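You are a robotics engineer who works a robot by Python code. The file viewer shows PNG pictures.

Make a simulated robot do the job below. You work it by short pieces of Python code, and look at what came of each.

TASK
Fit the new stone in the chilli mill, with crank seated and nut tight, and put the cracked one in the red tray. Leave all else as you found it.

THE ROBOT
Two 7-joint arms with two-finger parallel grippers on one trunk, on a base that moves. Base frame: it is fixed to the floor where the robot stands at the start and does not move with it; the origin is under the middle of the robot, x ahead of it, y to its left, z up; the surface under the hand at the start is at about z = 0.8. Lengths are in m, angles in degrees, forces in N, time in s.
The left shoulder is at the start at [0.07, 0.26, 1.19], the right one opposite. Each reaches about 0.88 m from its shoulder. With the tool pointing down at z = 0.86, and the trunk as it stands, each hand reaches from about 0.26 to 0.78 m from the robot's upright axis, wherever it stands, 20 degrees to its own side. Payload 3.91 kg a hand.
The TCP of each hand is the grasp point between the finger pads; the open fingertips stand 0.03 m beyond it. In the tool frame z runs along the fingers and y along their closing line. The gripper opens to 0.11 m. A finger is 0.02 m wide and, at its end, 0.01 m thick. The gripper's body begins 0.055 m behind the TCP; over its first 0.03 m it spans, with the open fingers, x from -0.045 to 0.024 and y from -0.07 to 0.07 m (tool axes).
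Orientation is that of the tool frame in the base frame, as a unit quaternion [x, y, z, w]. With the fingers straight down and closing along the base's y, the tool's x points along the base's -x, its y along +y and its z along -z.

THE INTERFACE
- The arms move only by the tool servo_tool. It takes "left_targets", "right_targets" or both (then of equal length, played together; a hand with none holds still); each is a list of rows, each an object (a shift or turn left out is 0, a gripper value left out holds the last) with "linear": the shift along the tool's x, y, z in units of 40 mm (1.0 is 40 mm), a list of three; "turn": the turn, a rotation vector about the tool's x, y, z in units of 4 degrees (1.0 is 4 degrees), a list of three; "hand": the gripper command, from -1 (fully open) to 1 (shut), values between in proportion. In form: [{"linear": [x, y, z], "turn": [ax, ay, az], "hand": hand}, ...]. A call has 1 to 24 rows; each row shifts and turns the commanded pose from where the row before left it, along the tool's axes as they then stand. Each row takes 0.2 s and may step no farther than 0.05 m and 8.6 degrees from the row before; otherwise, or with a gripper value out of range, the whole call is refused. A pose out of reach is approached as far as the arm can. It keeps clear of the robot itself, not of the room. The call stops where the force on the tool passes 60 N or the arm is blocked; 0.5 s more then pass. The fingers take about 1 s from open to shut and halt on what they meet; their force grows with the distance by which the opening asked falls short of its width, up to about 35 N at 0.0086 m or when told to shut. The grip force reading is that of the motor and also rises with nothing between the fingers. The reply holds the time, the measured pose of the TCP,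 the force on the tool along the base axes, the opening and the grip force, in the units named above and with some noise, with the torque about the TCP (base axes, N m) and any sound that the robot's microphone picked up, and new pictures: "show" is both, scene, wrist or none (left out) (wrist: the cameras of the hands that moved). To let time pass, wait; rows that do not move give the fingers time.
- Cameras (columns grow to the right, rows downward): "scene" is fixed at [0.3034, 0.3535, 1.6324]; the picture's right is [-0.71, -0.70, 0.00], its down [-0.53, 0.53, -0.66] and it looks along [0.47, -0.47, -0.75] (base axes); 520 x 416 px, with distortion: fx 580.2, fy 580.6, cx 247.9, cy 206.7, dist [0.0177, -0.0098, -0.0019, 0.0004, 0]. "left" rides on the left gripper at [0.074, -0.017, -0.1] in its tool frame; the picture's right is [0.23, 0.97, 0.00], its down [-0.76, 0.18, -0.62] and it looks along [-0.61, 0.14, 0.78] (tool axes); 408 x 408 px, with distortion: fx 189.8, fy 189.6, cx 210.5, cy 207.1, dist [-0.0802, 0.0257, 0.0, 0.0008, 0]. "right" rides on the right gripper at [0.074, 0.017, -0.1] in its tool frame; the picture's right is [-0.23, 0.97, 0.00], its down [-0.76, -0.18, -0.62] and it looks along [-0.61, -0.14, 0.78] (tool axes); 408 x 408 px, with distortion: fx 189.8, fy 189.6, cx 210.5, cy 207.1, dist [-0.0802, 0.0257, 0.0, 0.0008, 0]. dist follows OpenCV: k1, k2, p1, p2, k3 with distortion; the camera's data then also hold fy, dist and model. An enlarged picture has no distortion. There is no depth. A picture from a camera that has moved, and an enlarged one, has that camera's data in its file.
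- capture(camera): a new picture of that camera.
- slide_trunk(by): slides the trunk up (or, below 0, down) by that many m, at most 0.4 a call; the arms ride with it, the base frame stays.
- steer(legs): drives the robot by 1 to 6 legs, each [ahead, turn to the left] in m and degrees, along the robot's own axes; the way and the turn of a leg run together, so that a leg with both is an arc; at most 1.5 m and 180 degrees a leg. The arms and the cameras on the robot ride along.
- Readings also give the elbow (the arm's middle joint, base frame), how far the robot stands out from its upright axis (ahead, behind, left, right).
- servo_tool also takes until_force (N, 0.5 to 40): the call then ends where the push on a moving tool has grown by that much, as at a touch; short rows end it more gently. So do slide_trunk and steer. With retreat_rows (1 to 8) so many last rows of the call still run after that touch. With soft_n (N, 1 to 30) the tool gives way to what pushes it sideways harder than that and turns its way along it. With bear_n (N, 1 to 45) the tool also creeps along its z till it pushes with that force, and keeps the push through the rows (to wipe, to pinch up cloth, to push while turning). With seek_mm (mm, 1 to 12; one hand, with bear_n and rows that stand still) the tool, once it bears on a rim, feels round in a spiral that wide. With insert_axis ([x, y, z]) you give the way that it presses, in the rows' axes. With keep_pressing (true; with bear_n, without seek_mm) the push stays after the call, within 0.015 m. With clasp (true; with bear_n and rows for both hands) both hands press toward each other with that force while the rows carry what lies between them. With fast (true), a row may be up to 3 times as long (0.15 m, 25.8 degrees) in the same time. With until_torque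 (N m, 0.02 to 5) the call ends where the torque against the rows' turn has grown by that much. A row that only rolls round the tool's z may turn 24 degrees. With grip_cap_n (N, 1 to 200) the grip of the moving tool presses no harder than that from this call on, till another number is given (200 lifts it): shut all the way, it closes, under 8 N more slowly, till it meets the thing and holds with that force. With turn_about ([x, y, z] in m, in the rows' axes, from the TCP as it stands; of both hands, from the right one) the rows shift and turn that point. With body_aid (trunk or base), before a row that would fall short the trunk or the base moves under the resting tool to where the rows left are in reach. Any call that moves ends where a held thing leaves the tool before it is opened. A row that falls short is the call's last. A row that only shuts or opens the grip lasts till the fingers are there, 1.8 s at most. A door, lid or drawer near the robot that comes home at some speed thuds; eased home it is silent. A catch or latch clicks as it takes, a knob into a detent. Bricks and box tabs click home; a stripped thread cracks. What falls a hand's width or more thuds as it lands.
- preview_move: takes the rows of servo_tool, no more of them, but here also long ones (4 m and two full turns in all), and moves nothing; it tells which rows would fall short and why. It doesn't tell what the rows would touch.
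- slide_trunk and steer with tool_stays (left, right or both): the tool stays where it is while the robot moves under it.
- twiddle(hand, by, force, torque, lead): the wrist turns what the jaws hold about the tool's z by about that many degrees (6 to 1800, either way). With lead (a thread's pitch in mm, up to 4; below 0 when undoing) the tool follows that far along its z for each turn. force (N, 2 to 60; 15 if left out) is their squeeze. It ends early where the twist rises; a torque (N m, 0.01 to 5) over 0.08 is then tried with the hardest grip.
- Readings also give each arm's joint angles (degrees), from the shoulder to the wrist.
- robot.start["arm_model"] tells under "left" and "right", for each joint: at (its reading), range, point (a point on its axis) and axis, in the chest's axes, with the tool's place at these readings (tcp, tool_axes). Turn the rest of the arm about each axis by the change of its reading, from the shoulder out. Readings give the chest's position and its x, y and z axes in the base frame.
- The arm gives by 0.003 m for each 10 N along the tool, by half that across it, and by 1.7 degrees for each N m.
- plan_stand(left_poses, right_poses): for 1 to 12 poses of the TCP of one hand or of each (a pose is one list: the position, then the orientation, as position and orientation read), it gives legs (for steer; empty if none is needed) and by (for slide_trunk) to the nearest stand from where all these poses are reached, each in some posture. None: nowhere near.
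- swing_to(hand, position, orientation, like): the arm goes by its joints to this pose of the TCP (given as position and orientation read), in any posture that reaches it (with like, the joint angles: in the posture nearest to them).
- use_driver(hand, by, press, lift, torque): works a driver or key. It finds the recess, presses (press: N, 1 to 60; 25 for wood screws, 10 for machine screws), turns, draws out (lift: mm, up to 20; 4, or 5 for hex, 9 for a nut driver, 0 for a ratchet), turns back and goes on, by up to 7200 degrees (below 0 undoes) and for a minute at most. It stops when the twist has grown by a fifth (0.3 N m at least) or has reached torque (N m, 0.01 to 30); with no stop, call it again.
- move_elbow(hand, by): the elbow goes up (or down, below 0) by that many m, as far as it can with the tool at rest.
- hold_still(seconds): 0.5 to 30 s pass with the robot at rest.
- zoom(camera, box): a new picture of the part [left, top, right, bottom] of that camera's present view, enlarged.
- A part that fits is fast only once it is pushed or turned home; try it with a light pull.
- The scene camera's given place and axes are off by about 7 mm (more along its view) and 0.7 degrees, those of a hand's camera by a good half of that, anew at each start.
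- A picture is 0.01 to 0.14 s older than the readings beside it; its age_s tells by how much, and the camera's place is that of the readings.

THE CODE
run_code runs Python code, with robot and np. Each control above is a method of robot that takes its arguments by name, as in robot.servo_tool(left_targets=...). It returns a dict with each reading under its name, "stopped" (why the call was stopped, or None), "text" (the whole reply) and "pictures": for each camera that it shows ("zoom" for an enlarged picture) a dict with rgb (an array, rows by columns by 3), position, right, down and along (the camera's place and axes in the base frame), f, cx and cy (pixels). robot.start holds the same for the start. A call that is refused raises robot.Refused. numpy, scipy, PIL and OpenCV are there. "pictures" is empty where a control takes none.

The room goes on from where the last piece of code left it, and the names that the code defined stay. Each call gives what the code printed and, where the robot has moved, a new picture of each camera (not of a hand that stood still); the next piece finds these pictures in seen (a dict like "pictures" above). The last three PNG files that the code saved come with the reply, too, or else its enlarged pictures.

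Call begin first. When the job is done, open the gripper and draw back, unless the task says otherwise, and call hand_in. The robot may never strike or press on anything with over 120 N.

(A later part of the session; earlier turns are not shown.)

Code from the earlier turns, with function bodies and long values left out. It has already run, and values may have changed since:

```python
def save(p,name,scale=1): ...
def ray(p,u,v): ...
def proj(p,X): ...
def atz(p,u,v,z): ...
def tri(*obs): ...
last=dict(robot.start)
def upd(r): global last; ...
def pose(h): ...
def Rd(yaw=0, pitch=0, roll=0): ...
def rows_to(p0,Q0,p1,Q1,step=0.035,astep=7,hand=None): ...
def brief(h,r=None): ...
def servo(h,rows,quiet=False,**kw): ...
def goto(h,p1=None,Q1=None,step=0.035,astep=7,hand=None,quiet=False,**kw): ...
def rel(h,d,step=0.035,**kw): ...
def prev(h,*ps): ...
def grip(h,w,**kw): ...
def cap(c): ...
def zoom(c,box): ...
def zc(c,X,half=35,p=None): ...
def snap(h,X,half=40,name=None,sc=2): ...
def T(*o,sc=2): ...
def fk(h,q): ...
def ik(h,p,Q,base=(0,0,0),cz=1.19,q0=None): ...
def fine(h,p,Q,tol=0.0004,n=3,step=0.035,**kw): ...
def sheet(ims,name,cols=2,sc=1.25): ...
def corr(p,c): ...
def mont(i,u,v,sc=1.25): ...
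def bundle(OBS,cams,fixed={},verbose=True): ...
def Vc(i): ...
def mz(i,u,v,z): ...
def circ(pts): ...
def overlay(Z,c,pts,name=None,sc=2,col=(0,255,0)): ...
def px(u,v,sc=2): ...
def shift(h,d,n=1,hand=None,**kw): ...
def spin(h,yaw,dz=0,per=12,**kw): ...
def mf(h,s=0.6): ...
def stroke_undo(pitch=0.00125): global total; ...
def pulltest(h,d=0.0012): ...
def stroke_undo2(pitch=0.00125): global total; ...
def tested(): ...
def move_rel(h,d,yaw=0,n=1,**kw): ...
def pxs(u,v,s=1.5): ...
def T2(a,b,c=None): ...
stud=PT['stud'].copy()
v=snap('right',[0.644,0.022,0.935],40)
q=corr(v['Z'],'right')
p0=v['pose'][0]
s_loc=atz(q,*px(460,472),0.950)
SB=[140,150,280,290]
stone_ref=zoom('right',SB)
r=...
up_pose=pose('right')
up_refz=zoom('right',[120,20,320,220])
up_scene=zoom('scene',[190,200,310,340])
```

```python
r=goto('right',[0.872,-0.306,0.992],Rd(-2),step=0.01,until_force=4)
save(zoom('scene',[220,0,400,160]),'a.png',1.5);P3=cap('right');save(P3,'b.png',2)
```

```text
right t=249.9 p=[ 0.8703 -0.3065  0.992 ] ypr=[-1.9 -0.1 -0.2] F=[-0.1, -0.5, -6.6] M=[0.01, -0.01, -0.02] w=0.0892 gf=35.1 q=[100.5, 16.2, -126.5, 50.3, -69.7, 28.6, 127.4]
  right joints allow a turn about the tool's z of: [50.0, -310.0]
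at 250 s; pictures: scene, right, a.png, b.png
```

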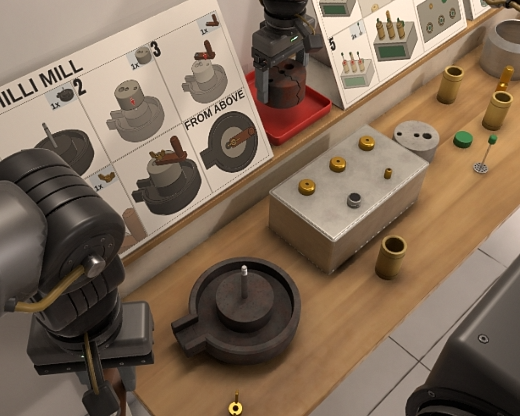

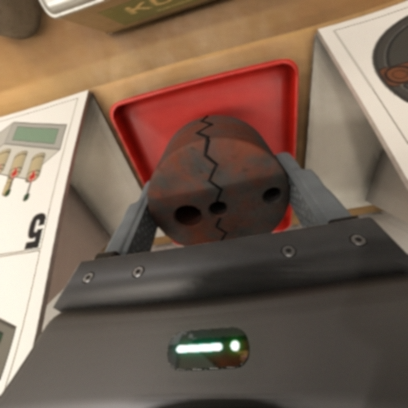

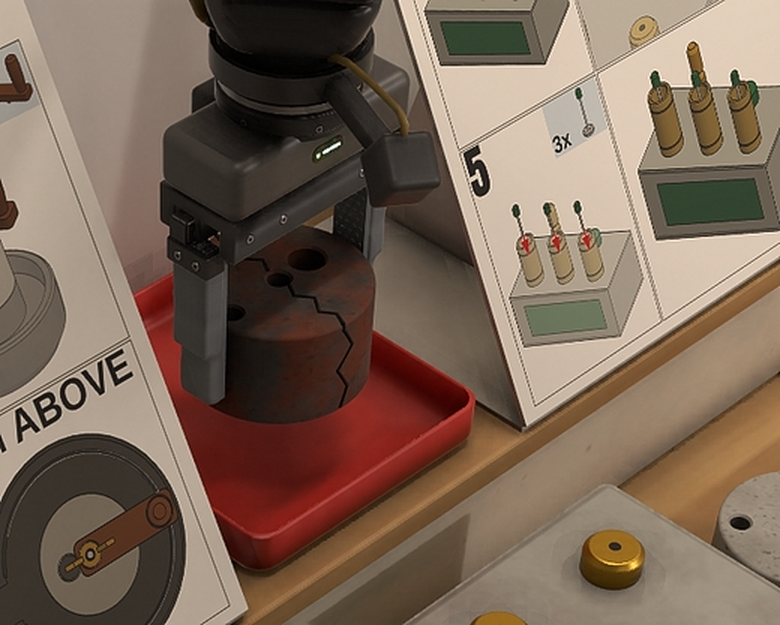

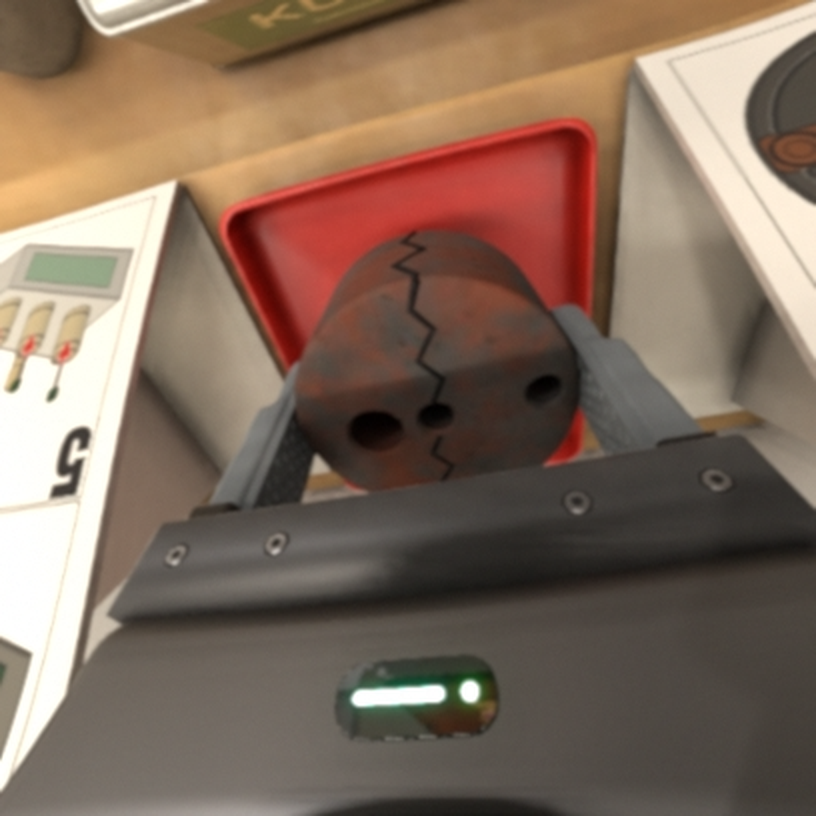

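```python
r=shift('right',[0,0,-0.06],n=20,until_force=7);f=mf('right');print(f)
save(zoom('scene',[220,0,400,160]),'a.png',1.5)
```

```text
right t=254.1 p=[ 0.8705 -0.3093  0.9461] ypr=[-1.9 -0.   0. ] F=[-0.7, 1.1, -3.8] M=[-0.01, -0.07, 0.01] w=0.0892 gf=34.5 q=[95.8, 16.2, -127.3, 48.8, -65.0, 27.1, 128.3]
  STOP: stopped in row 19 (right hand): the force on the tool changed by as much as was asked; the commanded pose now lies on the row's line, as far along as the tool got
  right joints allow a turn about the tool's z of: [60.0, -310.0] | stopped in row 19 (right hand): the force on the tool changed by as much as was asked; the commanded pose now lies on the row's line, as far along as the tool got
[-0.32 -0.99 -4.97]
at 255 s; pictures: scene, right, a.png
```

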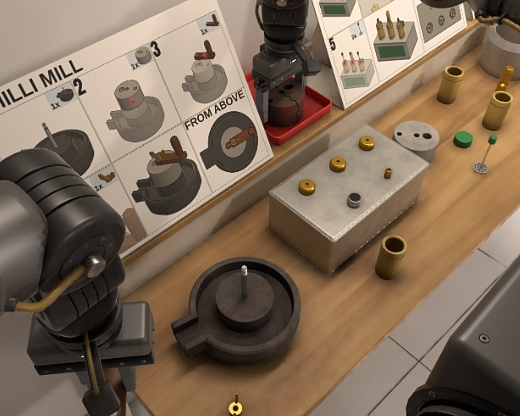

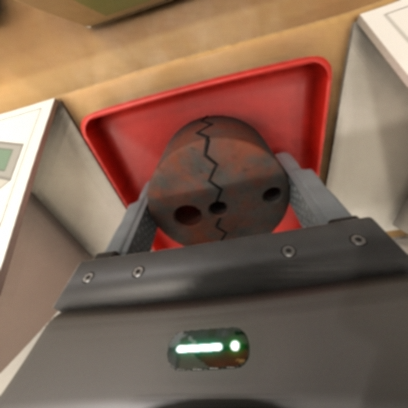

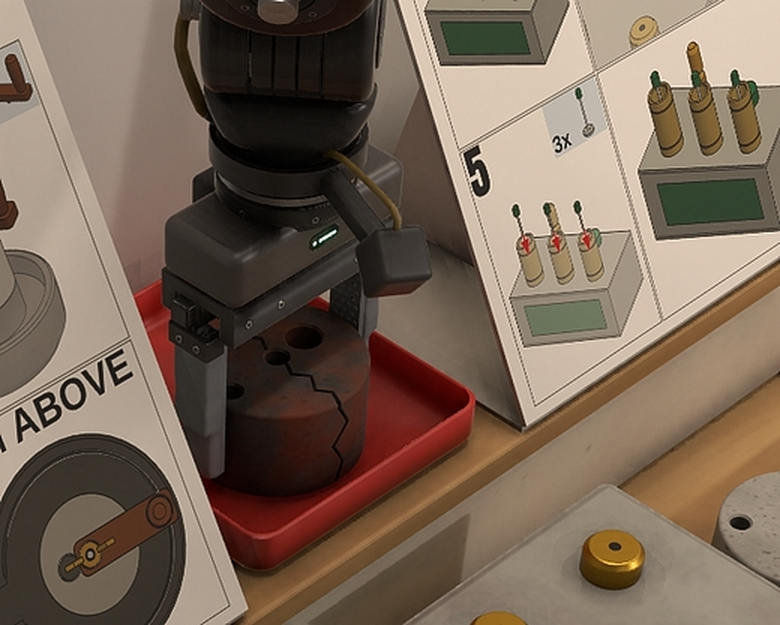

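```python
shift('right',[0,0,-0.0015],quiet=True);print(mf('right'))
grip('right',0.103);print(mf('right'))
shift('right',[0,0,0.055],n=8,until_force=5)
goto('right',[0.74,-0.306,1.05],Rd(-2),step=0.02,quiet=True)
grip('right',0.11,quiet=True)
goto('right',[0.67,-0.497,1.04],Rd(60),quiet=True)
goto('right',[0.67,-0.497,1.02],Rd(130))
n1=snap('right',[0.671,-0.498,0.85],50,'a.png');save(n1['P'],'b.png',2.5)
```

```text
[-0.86  0.85 -2.5 ]
right t=257.6 p=[ 0.8709 -0.3085  0.9464] ypr=[-1.9 -0.   0. ] F=[0.0, -0.1, 0.6] M=[0.06, -0.01, 0.02] w=0.1035 gf=0.0 q=[95.7, 15.8, -127.5, 48.0, -65.2, 27.5, 127.8]
  right joints allow a turn about the tool's z of: [60.0, -310.0]
[ 0.04 -0.16 -0.02]
right t=260.8 p=[ 0.8702 -0.3077  0.9992] ypr=[-1.9 -0.   0. ] F=[-0.2, -0.1, 0.4] M=[-0.04, 0.03, 0.0] w=0.1035 gf=0.1 q=[100.9, 16.3, -126.3, 49.9, -70.2, 29.1, 126.7]
  right joints allow a turn about the tool's z of: [50.0, -310.0]
right t=268.2 p=[ 0.6697 -0.4968  1.0185] ypr=[129.8   0.2   0.2] F=[0.1, -0.2, 0.6] M=[0.01, 0.0, 0.01] w=0.1102 gf=0.0 q=[121.3, 59.2, -133.5, 100.2, -71.9, 12.5, -3.3]
  right joints allow a turn about the tool's z of: [170.0, -170.0]
at 269 s; pictures: scene, right, a.png, b.png
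```

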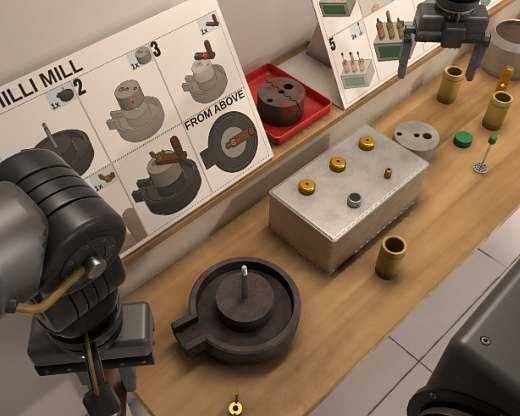

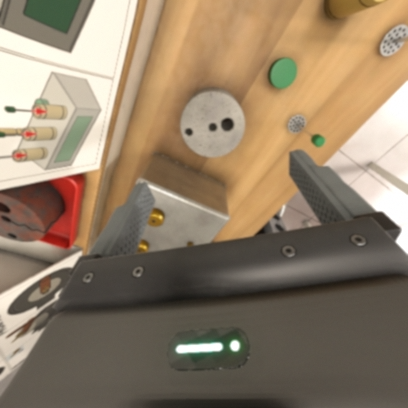

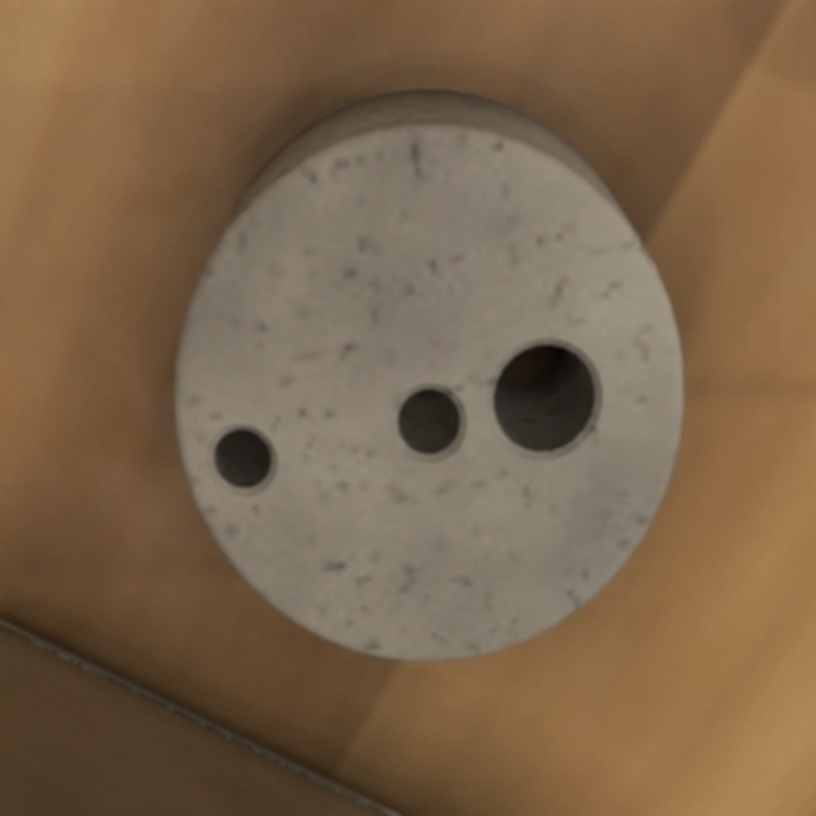

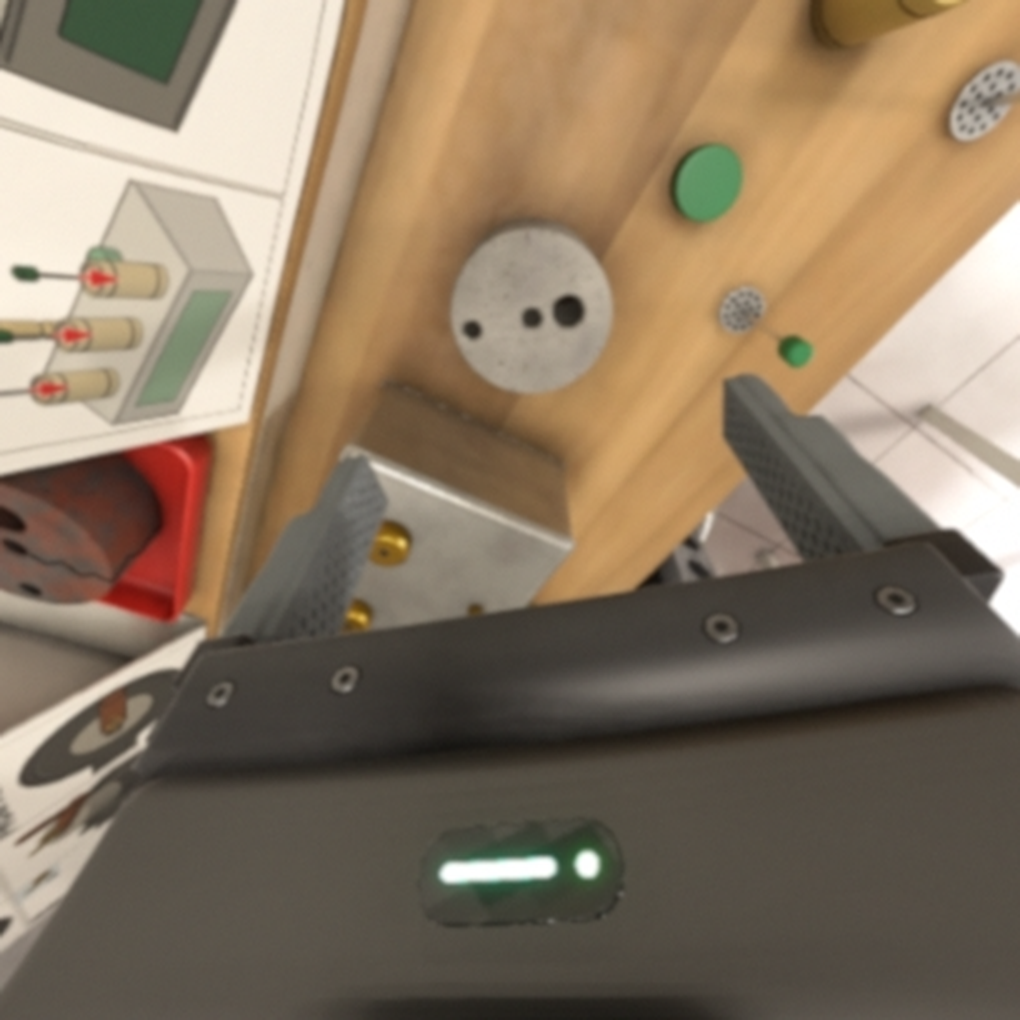

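```python
q=corr(n1['Z'],'right')
zt=0.851
c=atz(q,*px(432,423),zt);pg=atz(q,*px(246,460),zt);fd=atz(q,*px(548,398),zt)
print(c,pg,fd,np.linalg.norm(pg-c),np.degrees(np.arctan2(*(pg-fd)[1::-1])),np.degrees(np.arctan2(*(pg-c)[1::-1])))
print(circ([atz(q,*px(*uv),zt-0.001) for uv in [(176,390),(684,390),(428,124),(428,660),(250,575),(610,575)]]))
qP=corr(n1['P'],'right')
print('cap',atz(qP,*px(708,182,2.5),0.815),'plunger',atz(qP,*px(741,308,2.5),0.803),atz(qP,*px(796,351,2.5),0.88))
goto('right',[c[0],c[1],1.0],Rd(90),quiet=True)
goto('right',[c[0],c[1],0.915],Rd(90),step=0.02)
n2=snap('right',[c[0],c[1],0.85],62,'a.png')
```

```text
[ 0.6707 -0.4963  0.851 ] [ 0.6977 -0.4754  0.851 ] [ 0.6544 -0.5093  0.851 ] 0.03413609282447251 37.98484519148221 37.652661675059534
(array([ 0.6711, -0.4966]), np.float64(0.044875588231175115), array([ 0.3,  0.1, -0.1,  0.5, -0.6, -0.3]))
cap [ 0.6143 -0.5983  0.815 ] plunger [ 0.5459 -0.5549  0.803 ] [ 0.5436 -0.5536  0.88  ]
right t=271.8 p=[ 0.6714 -0.4974  0.9157] ypr=[89.8 -0.   0. ] F=[-0.2, 0.0, -0.2] M=[0.02, 0.0, -0.01] w=0.1102 gf=0.1 q=[99.9, 60.4, -122.9, 95.1, -65.4, 2.7, 33.5]
  right joints allow a turn about the tool's z of: [140.0, -210.0]
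at 272 s; pictures: scene, right, a.png
```

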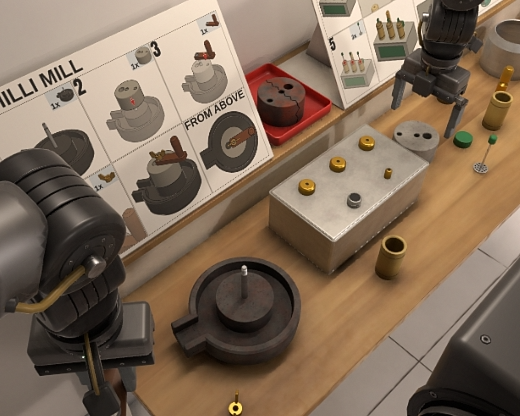

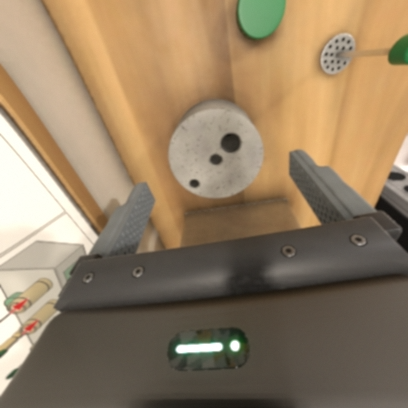

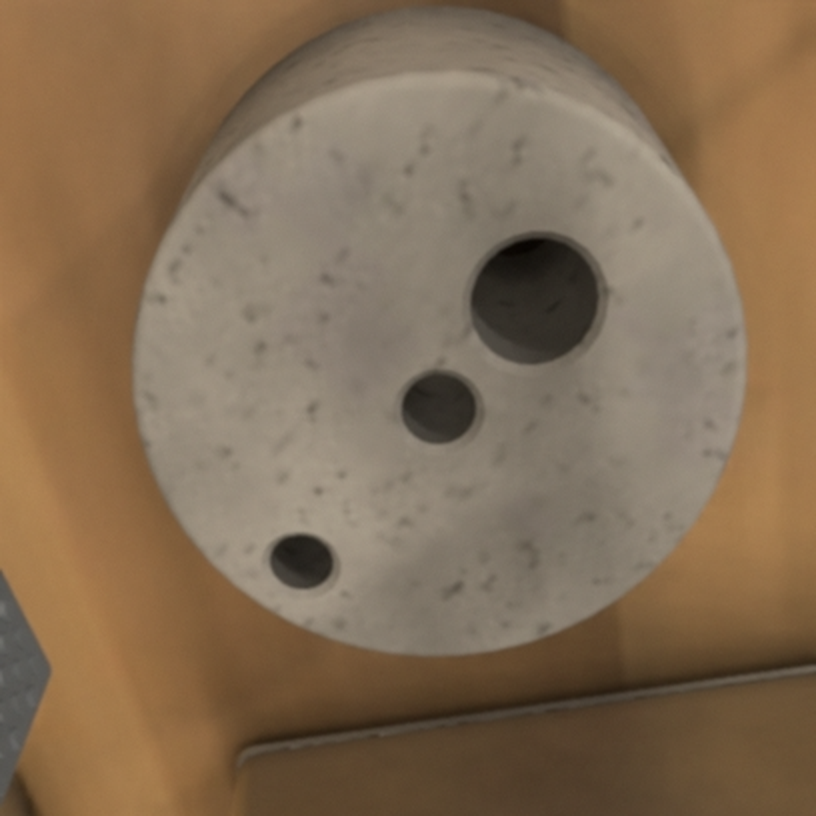

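```python
q=corr(n2['Z'],'right');p0=n2['pose'][0]
c=atz(q,*px(440,410),zt);pg=atz(q,*px(303,564),zt);fd=atz(q,*px(537,302),zt)
print(c,p0,np.linalg.norm(pg-c),np.degrees(np.arctan2(*(pg-fd)[1::-1])),np.degrees(np.arctan2(*(pg-c)[1::-1])))
shift('right',[c[0]-p0[0],c[1]-p0[1],0],quiet=True)
shift('right',[0,0,0.8435-p0[2]],n=10,until_force=5)
grip('right',0,grip_cap_n=200);print(mf('right'))
ns_ref=zoom('right',SB);ns_pose=pose('right')
shift('right',[0,0,0.03],n=6);print(mf('right'))
ns_ref2=zoom('right',SB);ns_pose2=pose('right')
save(ns_ref2,'a.png',2)
```

```text
[ 0.6717 -0.4961  0.851 ] [ 0.6714 -0.4976  0.9154] 0.03457417394364289 37.63952109124709 37.743539539424525
right t=275.9 p=[ 0.6706 -0.4954  0.8415] ypr=[89.8 -0.   0. ] F=[-0.2, -1.7, 0.5] M=[0.03, 0.03, 0.0] w=0.1102 gf=0.1 q=[89.1, 57.4, -122.9, 88.9, -56.4, 0.1, 31.3]
  right joints allow a turn about the tool's z of: [150.0, -210.0]
right t=277.0 p=[ 0.671  -0.4956  0.8416] ypr=[90.  -0.2  0.3] F=[-1.4, 0.3, 2.7] M=[0.1, -0.3, 0.09] w=0.0893 gf=35.2 q=[89.1, 57.1, -122.9, 88.6, -56.7, 0.2, 31.3]
  right joints allow a turn about the tool's z of: [150.0, -210.0]
[-0.12 -0.46  1.04]
right t=279.9 p=[ 0.6696 -0.4954  0.874 ] ypr=[89.8 -0.2  0.3] F=[-0.5, -0.9, -7.6] M=[-0.04, 0.02, 0.02] w=0.0889 gf=34.9 q=[92.8, 58.6, -122.2, 91.6, -60.5, 0.5, 32.4]
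  right joints allow a turn about the tool's z of: [140.0, -210.0]
[-0.23  0.18 -7.73]
at 281 s; pictures: scene, right, a.png
```

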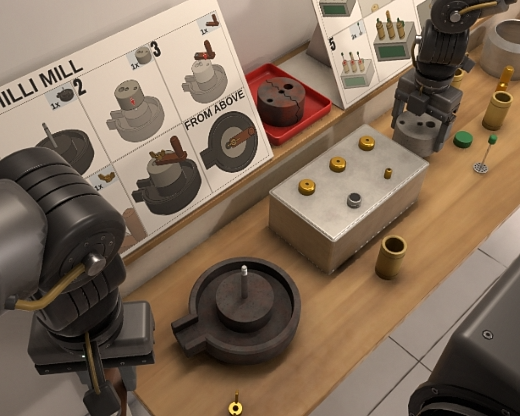

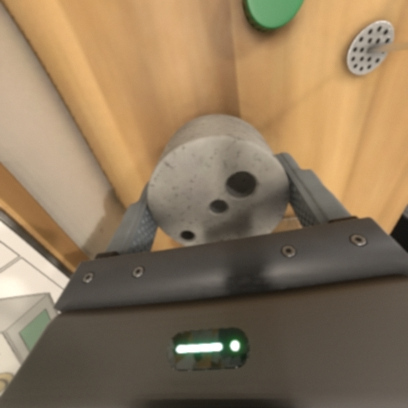

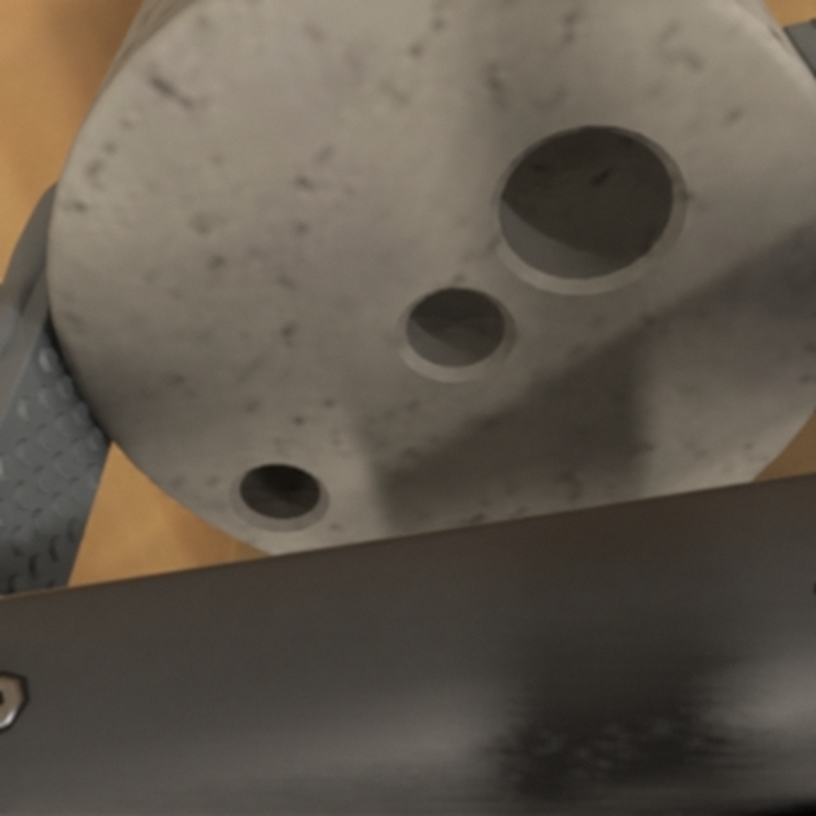

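```python
goto('right',[0.67,-0.495,1.05],Rd(90),step=0.025,quiet=True)
goto('right',[0.655,-0.25,1.06],Rd(190),step=0.025,astep=6,quiet=True)
goto('right',[0.6443,0.0216,1.05],Rd(308),step=0.025,astep=6,quiet=True)
goto('right',[0.6443,0.0216,1.003],Rd(308),step=0.012)
print(mf('right'));brief('right')
a=zoom('right',[120,20,320,220]);ap=pose('right')
b=zoom('scene',[190,200,310,340]);save(b,'b.png',1.5)
ring=lambda r,z,c=stud:[[c[0]+r*np.cos(t),c[1]+r*np.sin(t),z] for t in np.radians(np.arange(0,360,15))]
overlay(a,'right',ring(0.045,0.872),'a.png')
overlay(up_refz,'right',ring(0.045,0.872),'c.png');print(up_pose[0])
```

```text
right t=293.0 p=[0.644  0.021  1.0038] ypr=[-52.1  -0.1  -0.3] F=[-0.1, -1.0, -7.3] M=[-0.01, 0.0, 0.04] w=0.0889 gf=34.8 q=[111.5, -7.3, -117.3, 100.4, -56.9, 16.0, -111.3]
  right joints allow a turn about the tool's z of: [290.0, -70.0]
[ 0.05 -0.11 -7.82]
right t=293.6 p=[0.6441 0.021  1.0039] ypr=[-52.1  -0.1  -0.4] F=[-0.5, 0.3, -7.6] M=[0.02, 0.01, 0.01] w=0.0889 gf=35.0 q=[111.5, -7.3, -117.3, 100.4, -56.9, 16.0, -111.3]
[0.6434 0.0208 1.0005]
at 294 s; pictures: scene, right, b.png, a.png, c.png
```

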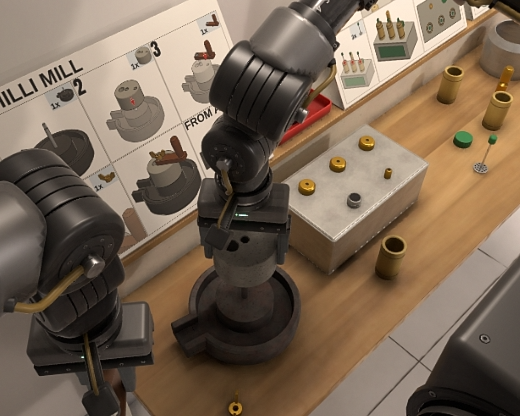

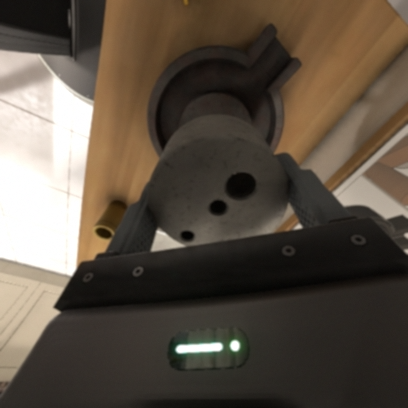

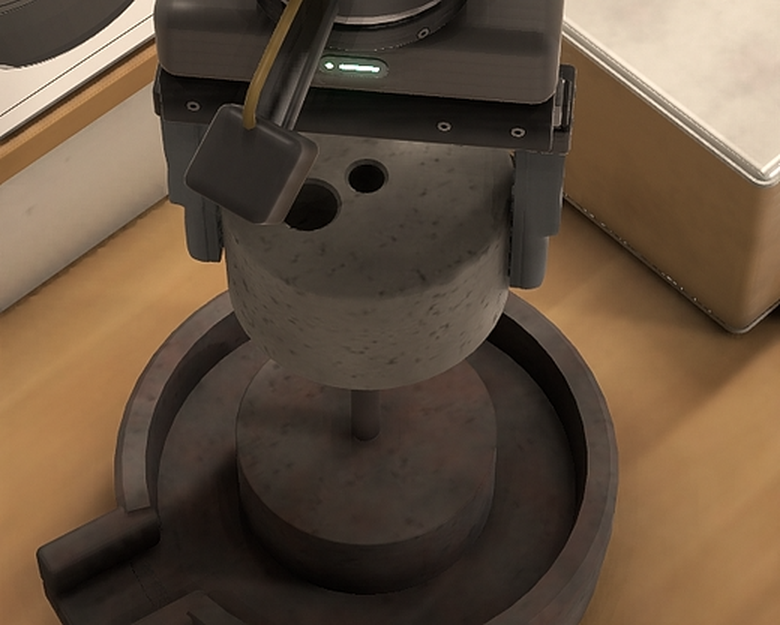

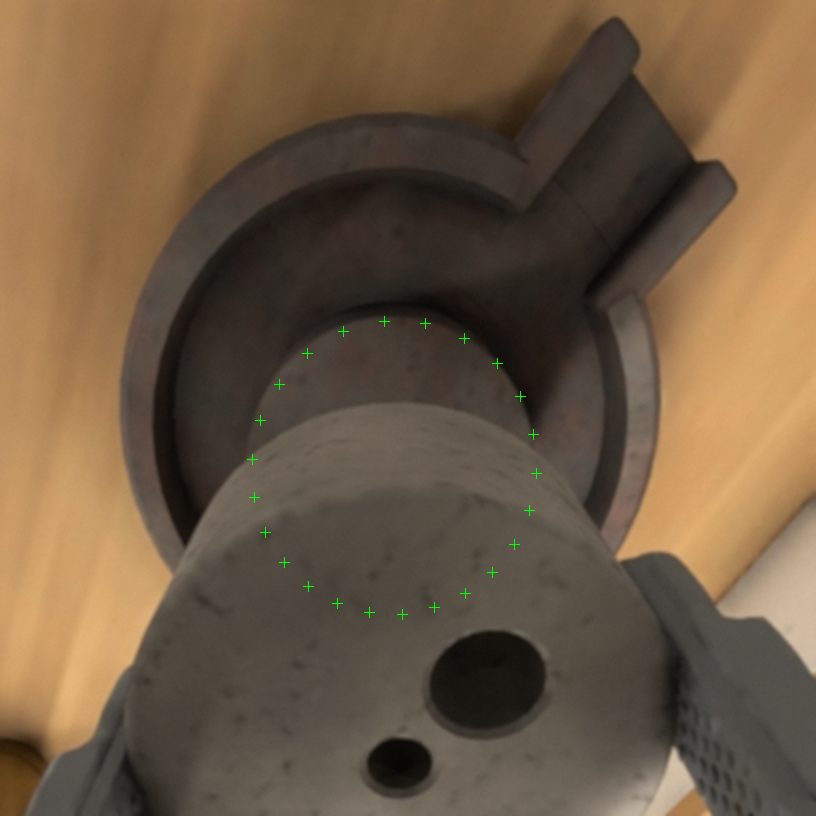

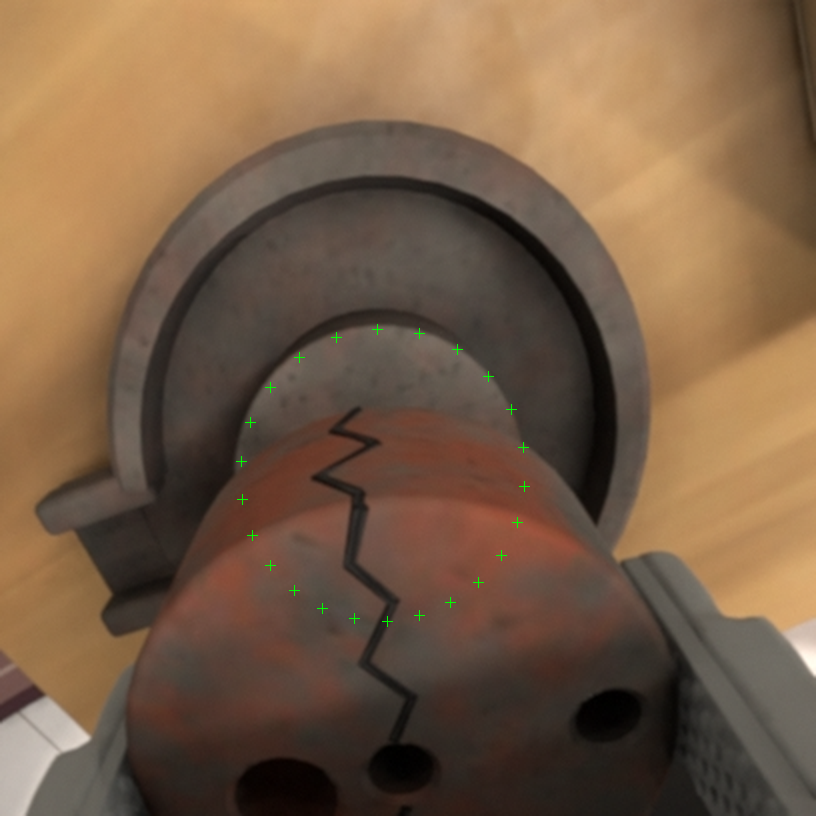

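```python
goto('right',[0.6443,0.0216,1.002],Rd(308))
r=shift('right',[0,0,-0.024],n=12,until_force=4);print(mf('right'))
if not r['stopped']:
    r=shift('right',[0,0,-0.03],n=12,until_force=4);print(mf('right'))
save(zoom('scene',[190,200,310,340]),'b.png',1.5);save(zoom('right',SB),'a.png',1.5)
```

```text
right t=294.1 p=[0.6449 0.0218 1.0009] ypr=[-52.1  -0.2   0.3] F=[0.0, 0.5, -8.2] M=[0.04, 0.03, -0.02] w=0.0889 gf=34.7 q=[111.1, -7.3, -117.4, 100.4, -56.6, 15.3, -111.4]
  right joints allow a turn about the tool's z of: [290.0, -70.0]
right t=296.2 p=[0.6454 0.0227 0.9895] ypr=[-52.1  -0.2   0.3] F=[0.3, -0.1, -7.2] M=[0.03, 0.01, -0.02] w=0.0889 gf=35.0 q=[109.8, -7.6, -118.2, 99.8, -56.3, 14.2, -111.7]
  STOP: stopped in row 8 (right hand): the force on the tool changed by as much as was asked; the commanded pose now lies on the row's line, as far along as the tool got
  right joints allow a turn about the tool's z of: [290.0, -70.0] | stopped in row 8 (right hand): the force on the tool changed by as much as was asked; the commanded pose now lies on the row's line, as far along as the tool got
[-0.31  0.08 -7.75]
at 297 s; pictures: scene, right, b.png, a.png
```

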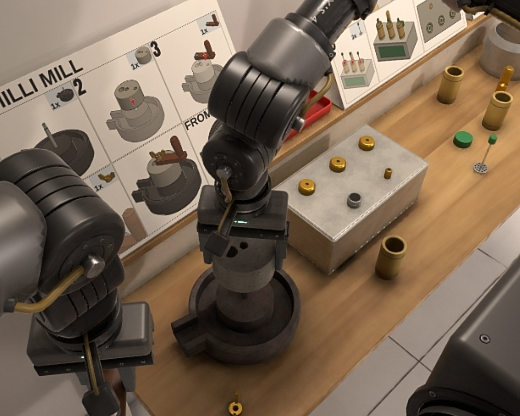

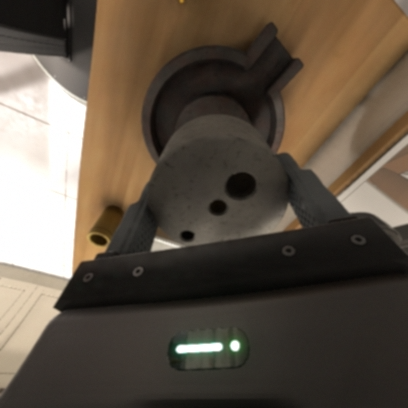

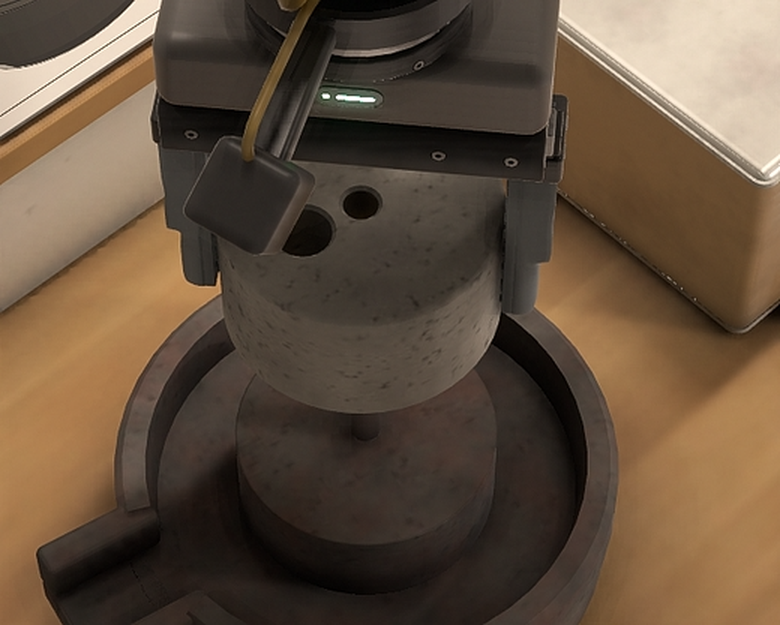

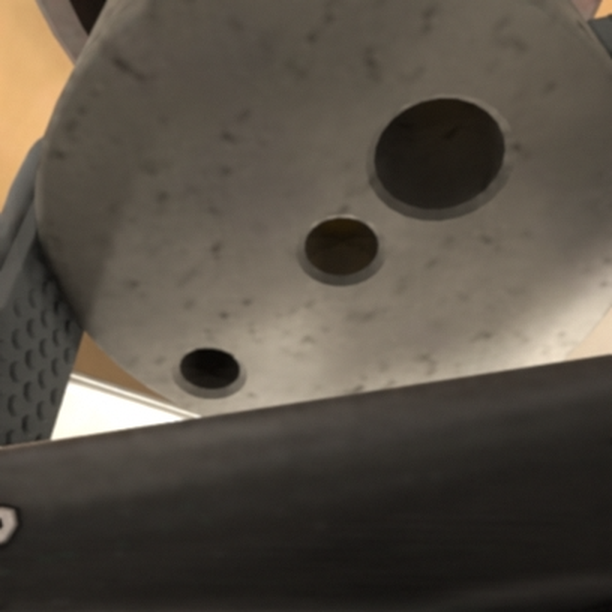

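```python
shift('right',[-0.0011,-0.0011,0.0005],quiet=True);print(mf('right'))
r=shift('right',[0,0,-0.012],n=8,until_force=4);print(mf('right'))
save(zoom('scene',[190,200,310,340]),'b.png',1.5)
a=zoom('right',[120,20,320,220]);overlay(a,'right',ring(0.045,0.872),'a.png')
```

```text
[-0.08  0.36 -7.66]
right t=299.4 p=[0.645  0.0218 0.9902] ypr=[-52.1   0.1   0.4] F=[0.2, 1.3, -8.5] M=[0.03, 0.01, -0.03] w=0.0889 gf=35.2 q=[109.8, -7.6, -118.1, 100.2, -56.4, 13.9, -111.4]
  STOP: stopped in row 4 (right hand): the force on the tool changed by as much as was asked; the commanded pose now lies on the row's line, as far along as the tool got
  right joints allow a turn about the tool's z of: [290.0, -70.0] | stopped in row 4 (right hand): the force on the tool changed by as much as was asked; the commanded pose now lies on the row's line, as far along as the tool got
[-0.03 -0.03 -7.95]
at 300 s; pictures: scene, b.png, a.png
```

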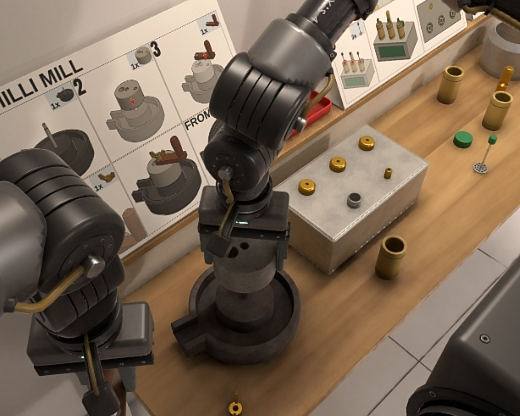

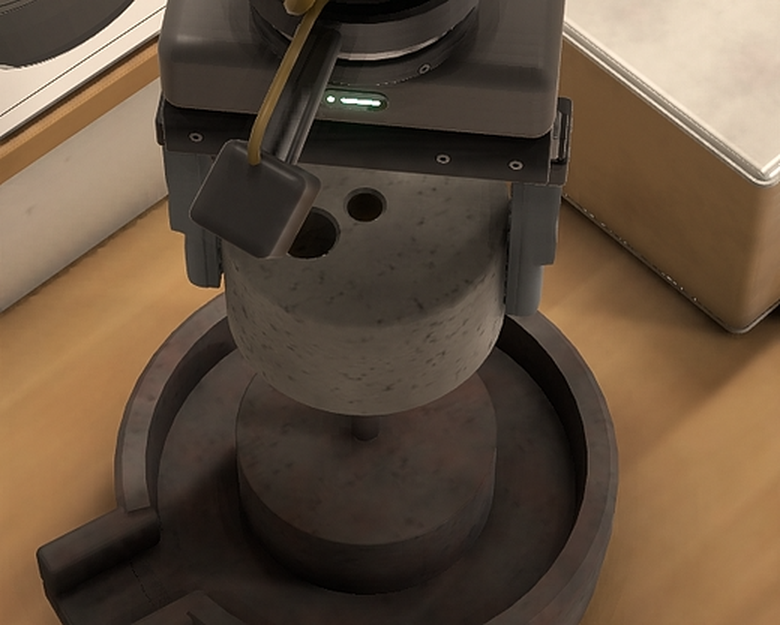

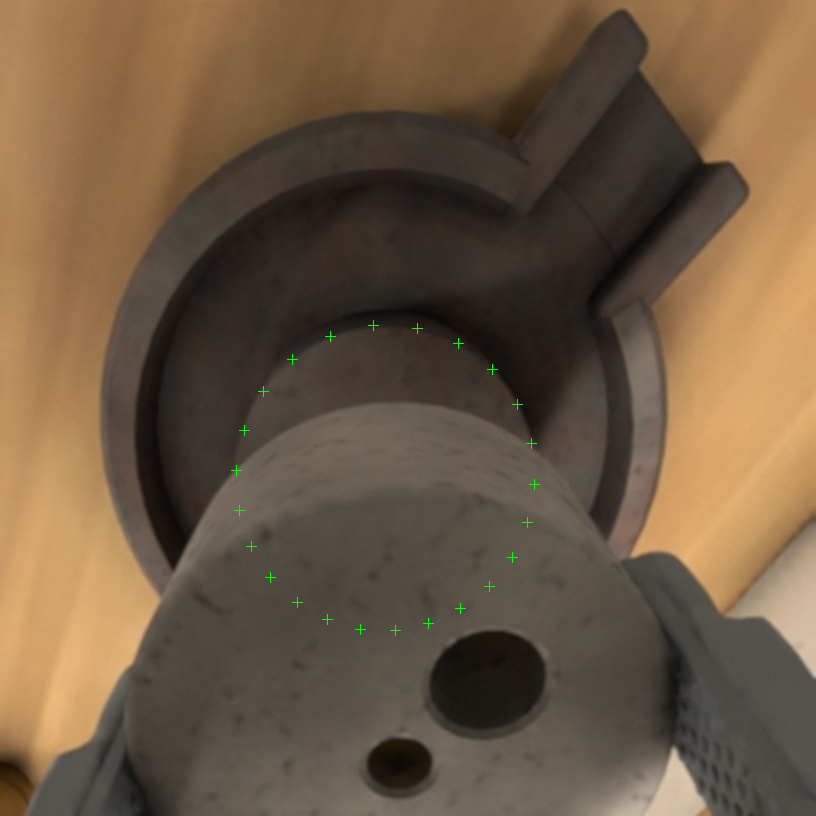

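```python
for i in range(3):
    shift('right',[0,0,-0.001],quiet=True);f=mf('right',1.0);print(f,last['right_moment'],pose('right')[0])
save(zoom('scene',[190,200,310,340]),'b.png',1.5)
```

```text
[-0.86  0.52 -7.2 ] [0.0, 0.03, 0.0] [0.6455 0.0212 0.99  ]
[-0.81  0.06 -7.54] [0.02, 0.05, -0.02] [0.6443 0.0215 0.988 ]
[-0.31  0.51 -7.44] [0.04, 0.03, 0.01] [0.6452 0.0222 0.9851]
at 305 s; pictures: scene, right, b.png
```

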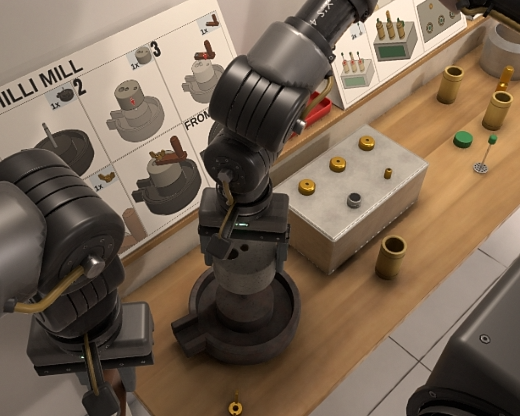

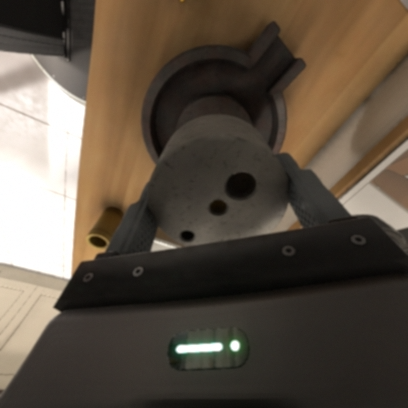

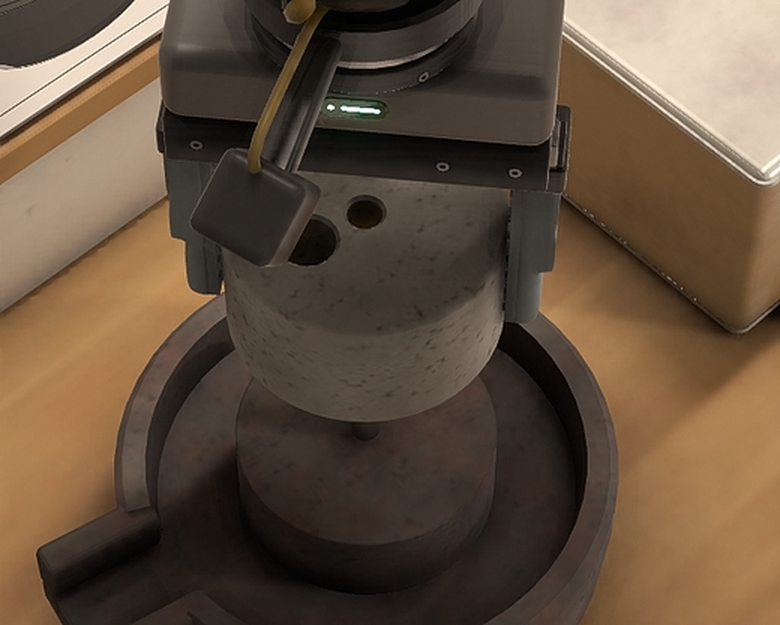

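```python
for i in range(5):
    r=shift('right',[0,0,-0.012],n=6,until_force=6,quiet=True);f=mf('right',0.6);print(f,last['right_moment'],pose('right')[0])
    if r['stopped']: break
save(zoom('scene',[190,200,310,340]),'b.png',1.5);save(zoom('right',SB),'a.png',1.5)
```

```text
[-0.24  1.29 -7.66] [0.11, 0.03, -0.01] [0.6436 0.0231 0.9748]
right t=308.4 p=[0.6436 0.0216 0.9673] ypr=[-52.   -0.2   0.4] F=[-0.5, 3.6, -8.2] M=[0.12, 0.01, -0.03] w=0.0889 gf=35.0 q=[107.2, -8.2, -119.6, 99.3, -55.5, 11.6, -112.0]
  STOP: stopped in row 5 (right hand): the force on the tool changed by as much as was asked; the commanded pose now lies on the row's line, as far along as the tool got
  right joints allow a turn about the tool's z of: [290.0, -70.0] | stopped in row 5 (right hand): the force on the tool changed by as much as was asked; the commanded pose now lies on the row's line, as far along as the tool got
[-1.27  2.77 -7.73] [0.11, 0.04, 0.04] [0.6437 0.0216 0.9673]
at 309 s; pictures: scene, right, b.png, a.png
```

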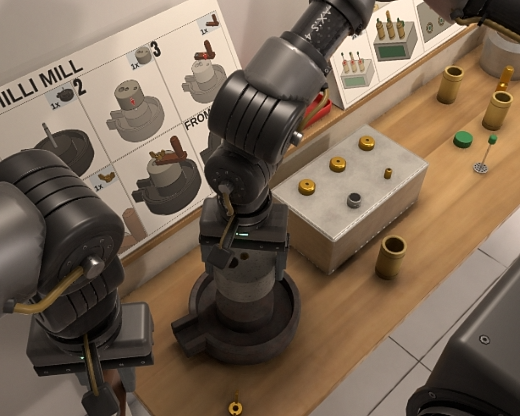

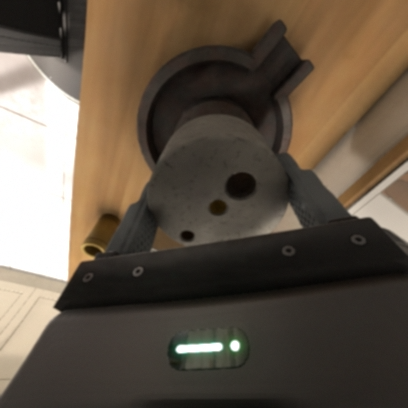

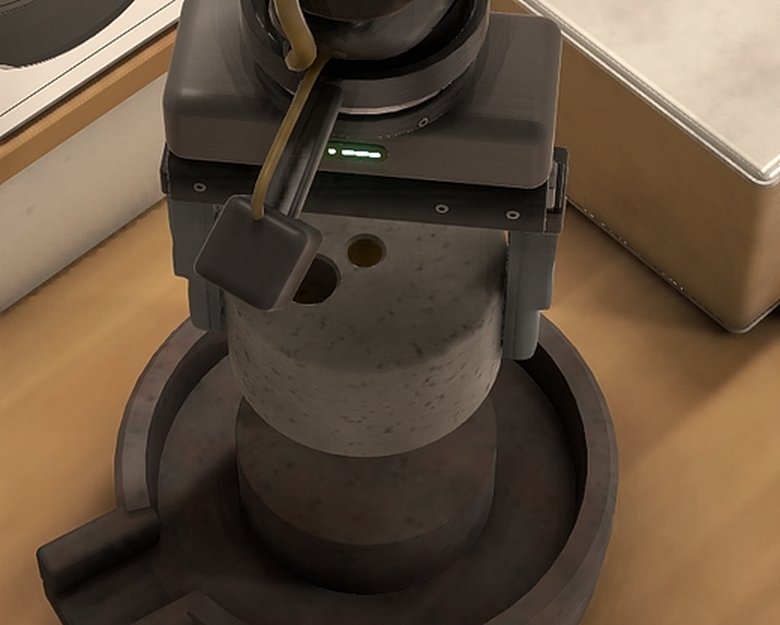

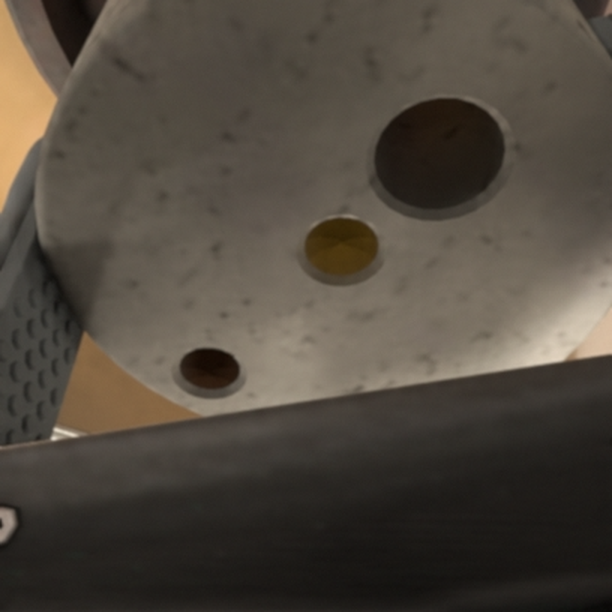

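```python
for i in range(12):
    lat=np.array([f[0],f[1],0]);
    if np.linalg.norm(lat)>1.0: shift('right',np.clip(lat*0.00025,-0.001,0.001),quiet=True)
    r=shift('right',[0,0,-0.009],n=5,until_force=7,quiet=True);f=mf('right',0.6);print(f,last['right_moment'],pose('right')[0])
    if pose('right')[0][2]<0.9165 and (r['stopped'] or f[2]>-4): break
    if f[2]>-2: break
save(zoom('scene',[190,200,310,340]),'b.png',1.5);save(zoom('right',SB),'a.png',1.5)
```

```text
[-0.71  0.26 -7.22] [0.02, 0.06, -0.01] [0.6435 0.0229 0.9592]
[-3.15  0.33 -6.47] [0.02, 0.12, -0.03] [0.6458 0.0222 0.9513]
[-0.37  0.13 -7.51] [-0.01, 0.03, 0.0] [0.6446 0.0232 0.9404]
[ 0.26  1.48 -7.32] [0.1, -0.01, -0.02] [0.6442 0.0233 0.9337]
[-0.27  0.29 -7.73] [-0.03, 0.03, -0.01] [0.644  0.0234 0.9242]
[ 0.82  0.64 -4.14] [0.12, 0.04, 0.01] [0.6442 0.0235 0.9137]
right t=323.3 p=[0.6443 0.0238 0.9136] ypr=[-52.   -0.2   0.2] F=[-0.4, -0.6, -7.6] M=[0.0, 0.01, -0.01] w=0.0889 gf=35.5 q=[100.9, -9.8, -123.4, 95.5, -53.7, 7.5, -114.1]
  STOP: stopped in row 3 (right hand): the force on the tool changed by as much as was asked; the commanded pose now lies on the row's line, as far along as the tool got
  right joints allow a turn about the tool's z of: [290.0, -70.0] | stopped in row 3 (right hand): the force on the tool changed by as much as was asked; the commanded pose now lies on the row's line, as far along as the tool got
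[-0.29 -0.57 -6.54] [0.07, 0.03, -0.01] [0.6445 0.0239 0.9136]
at 324 s; pictures: scene, right, b.png, a.png
```

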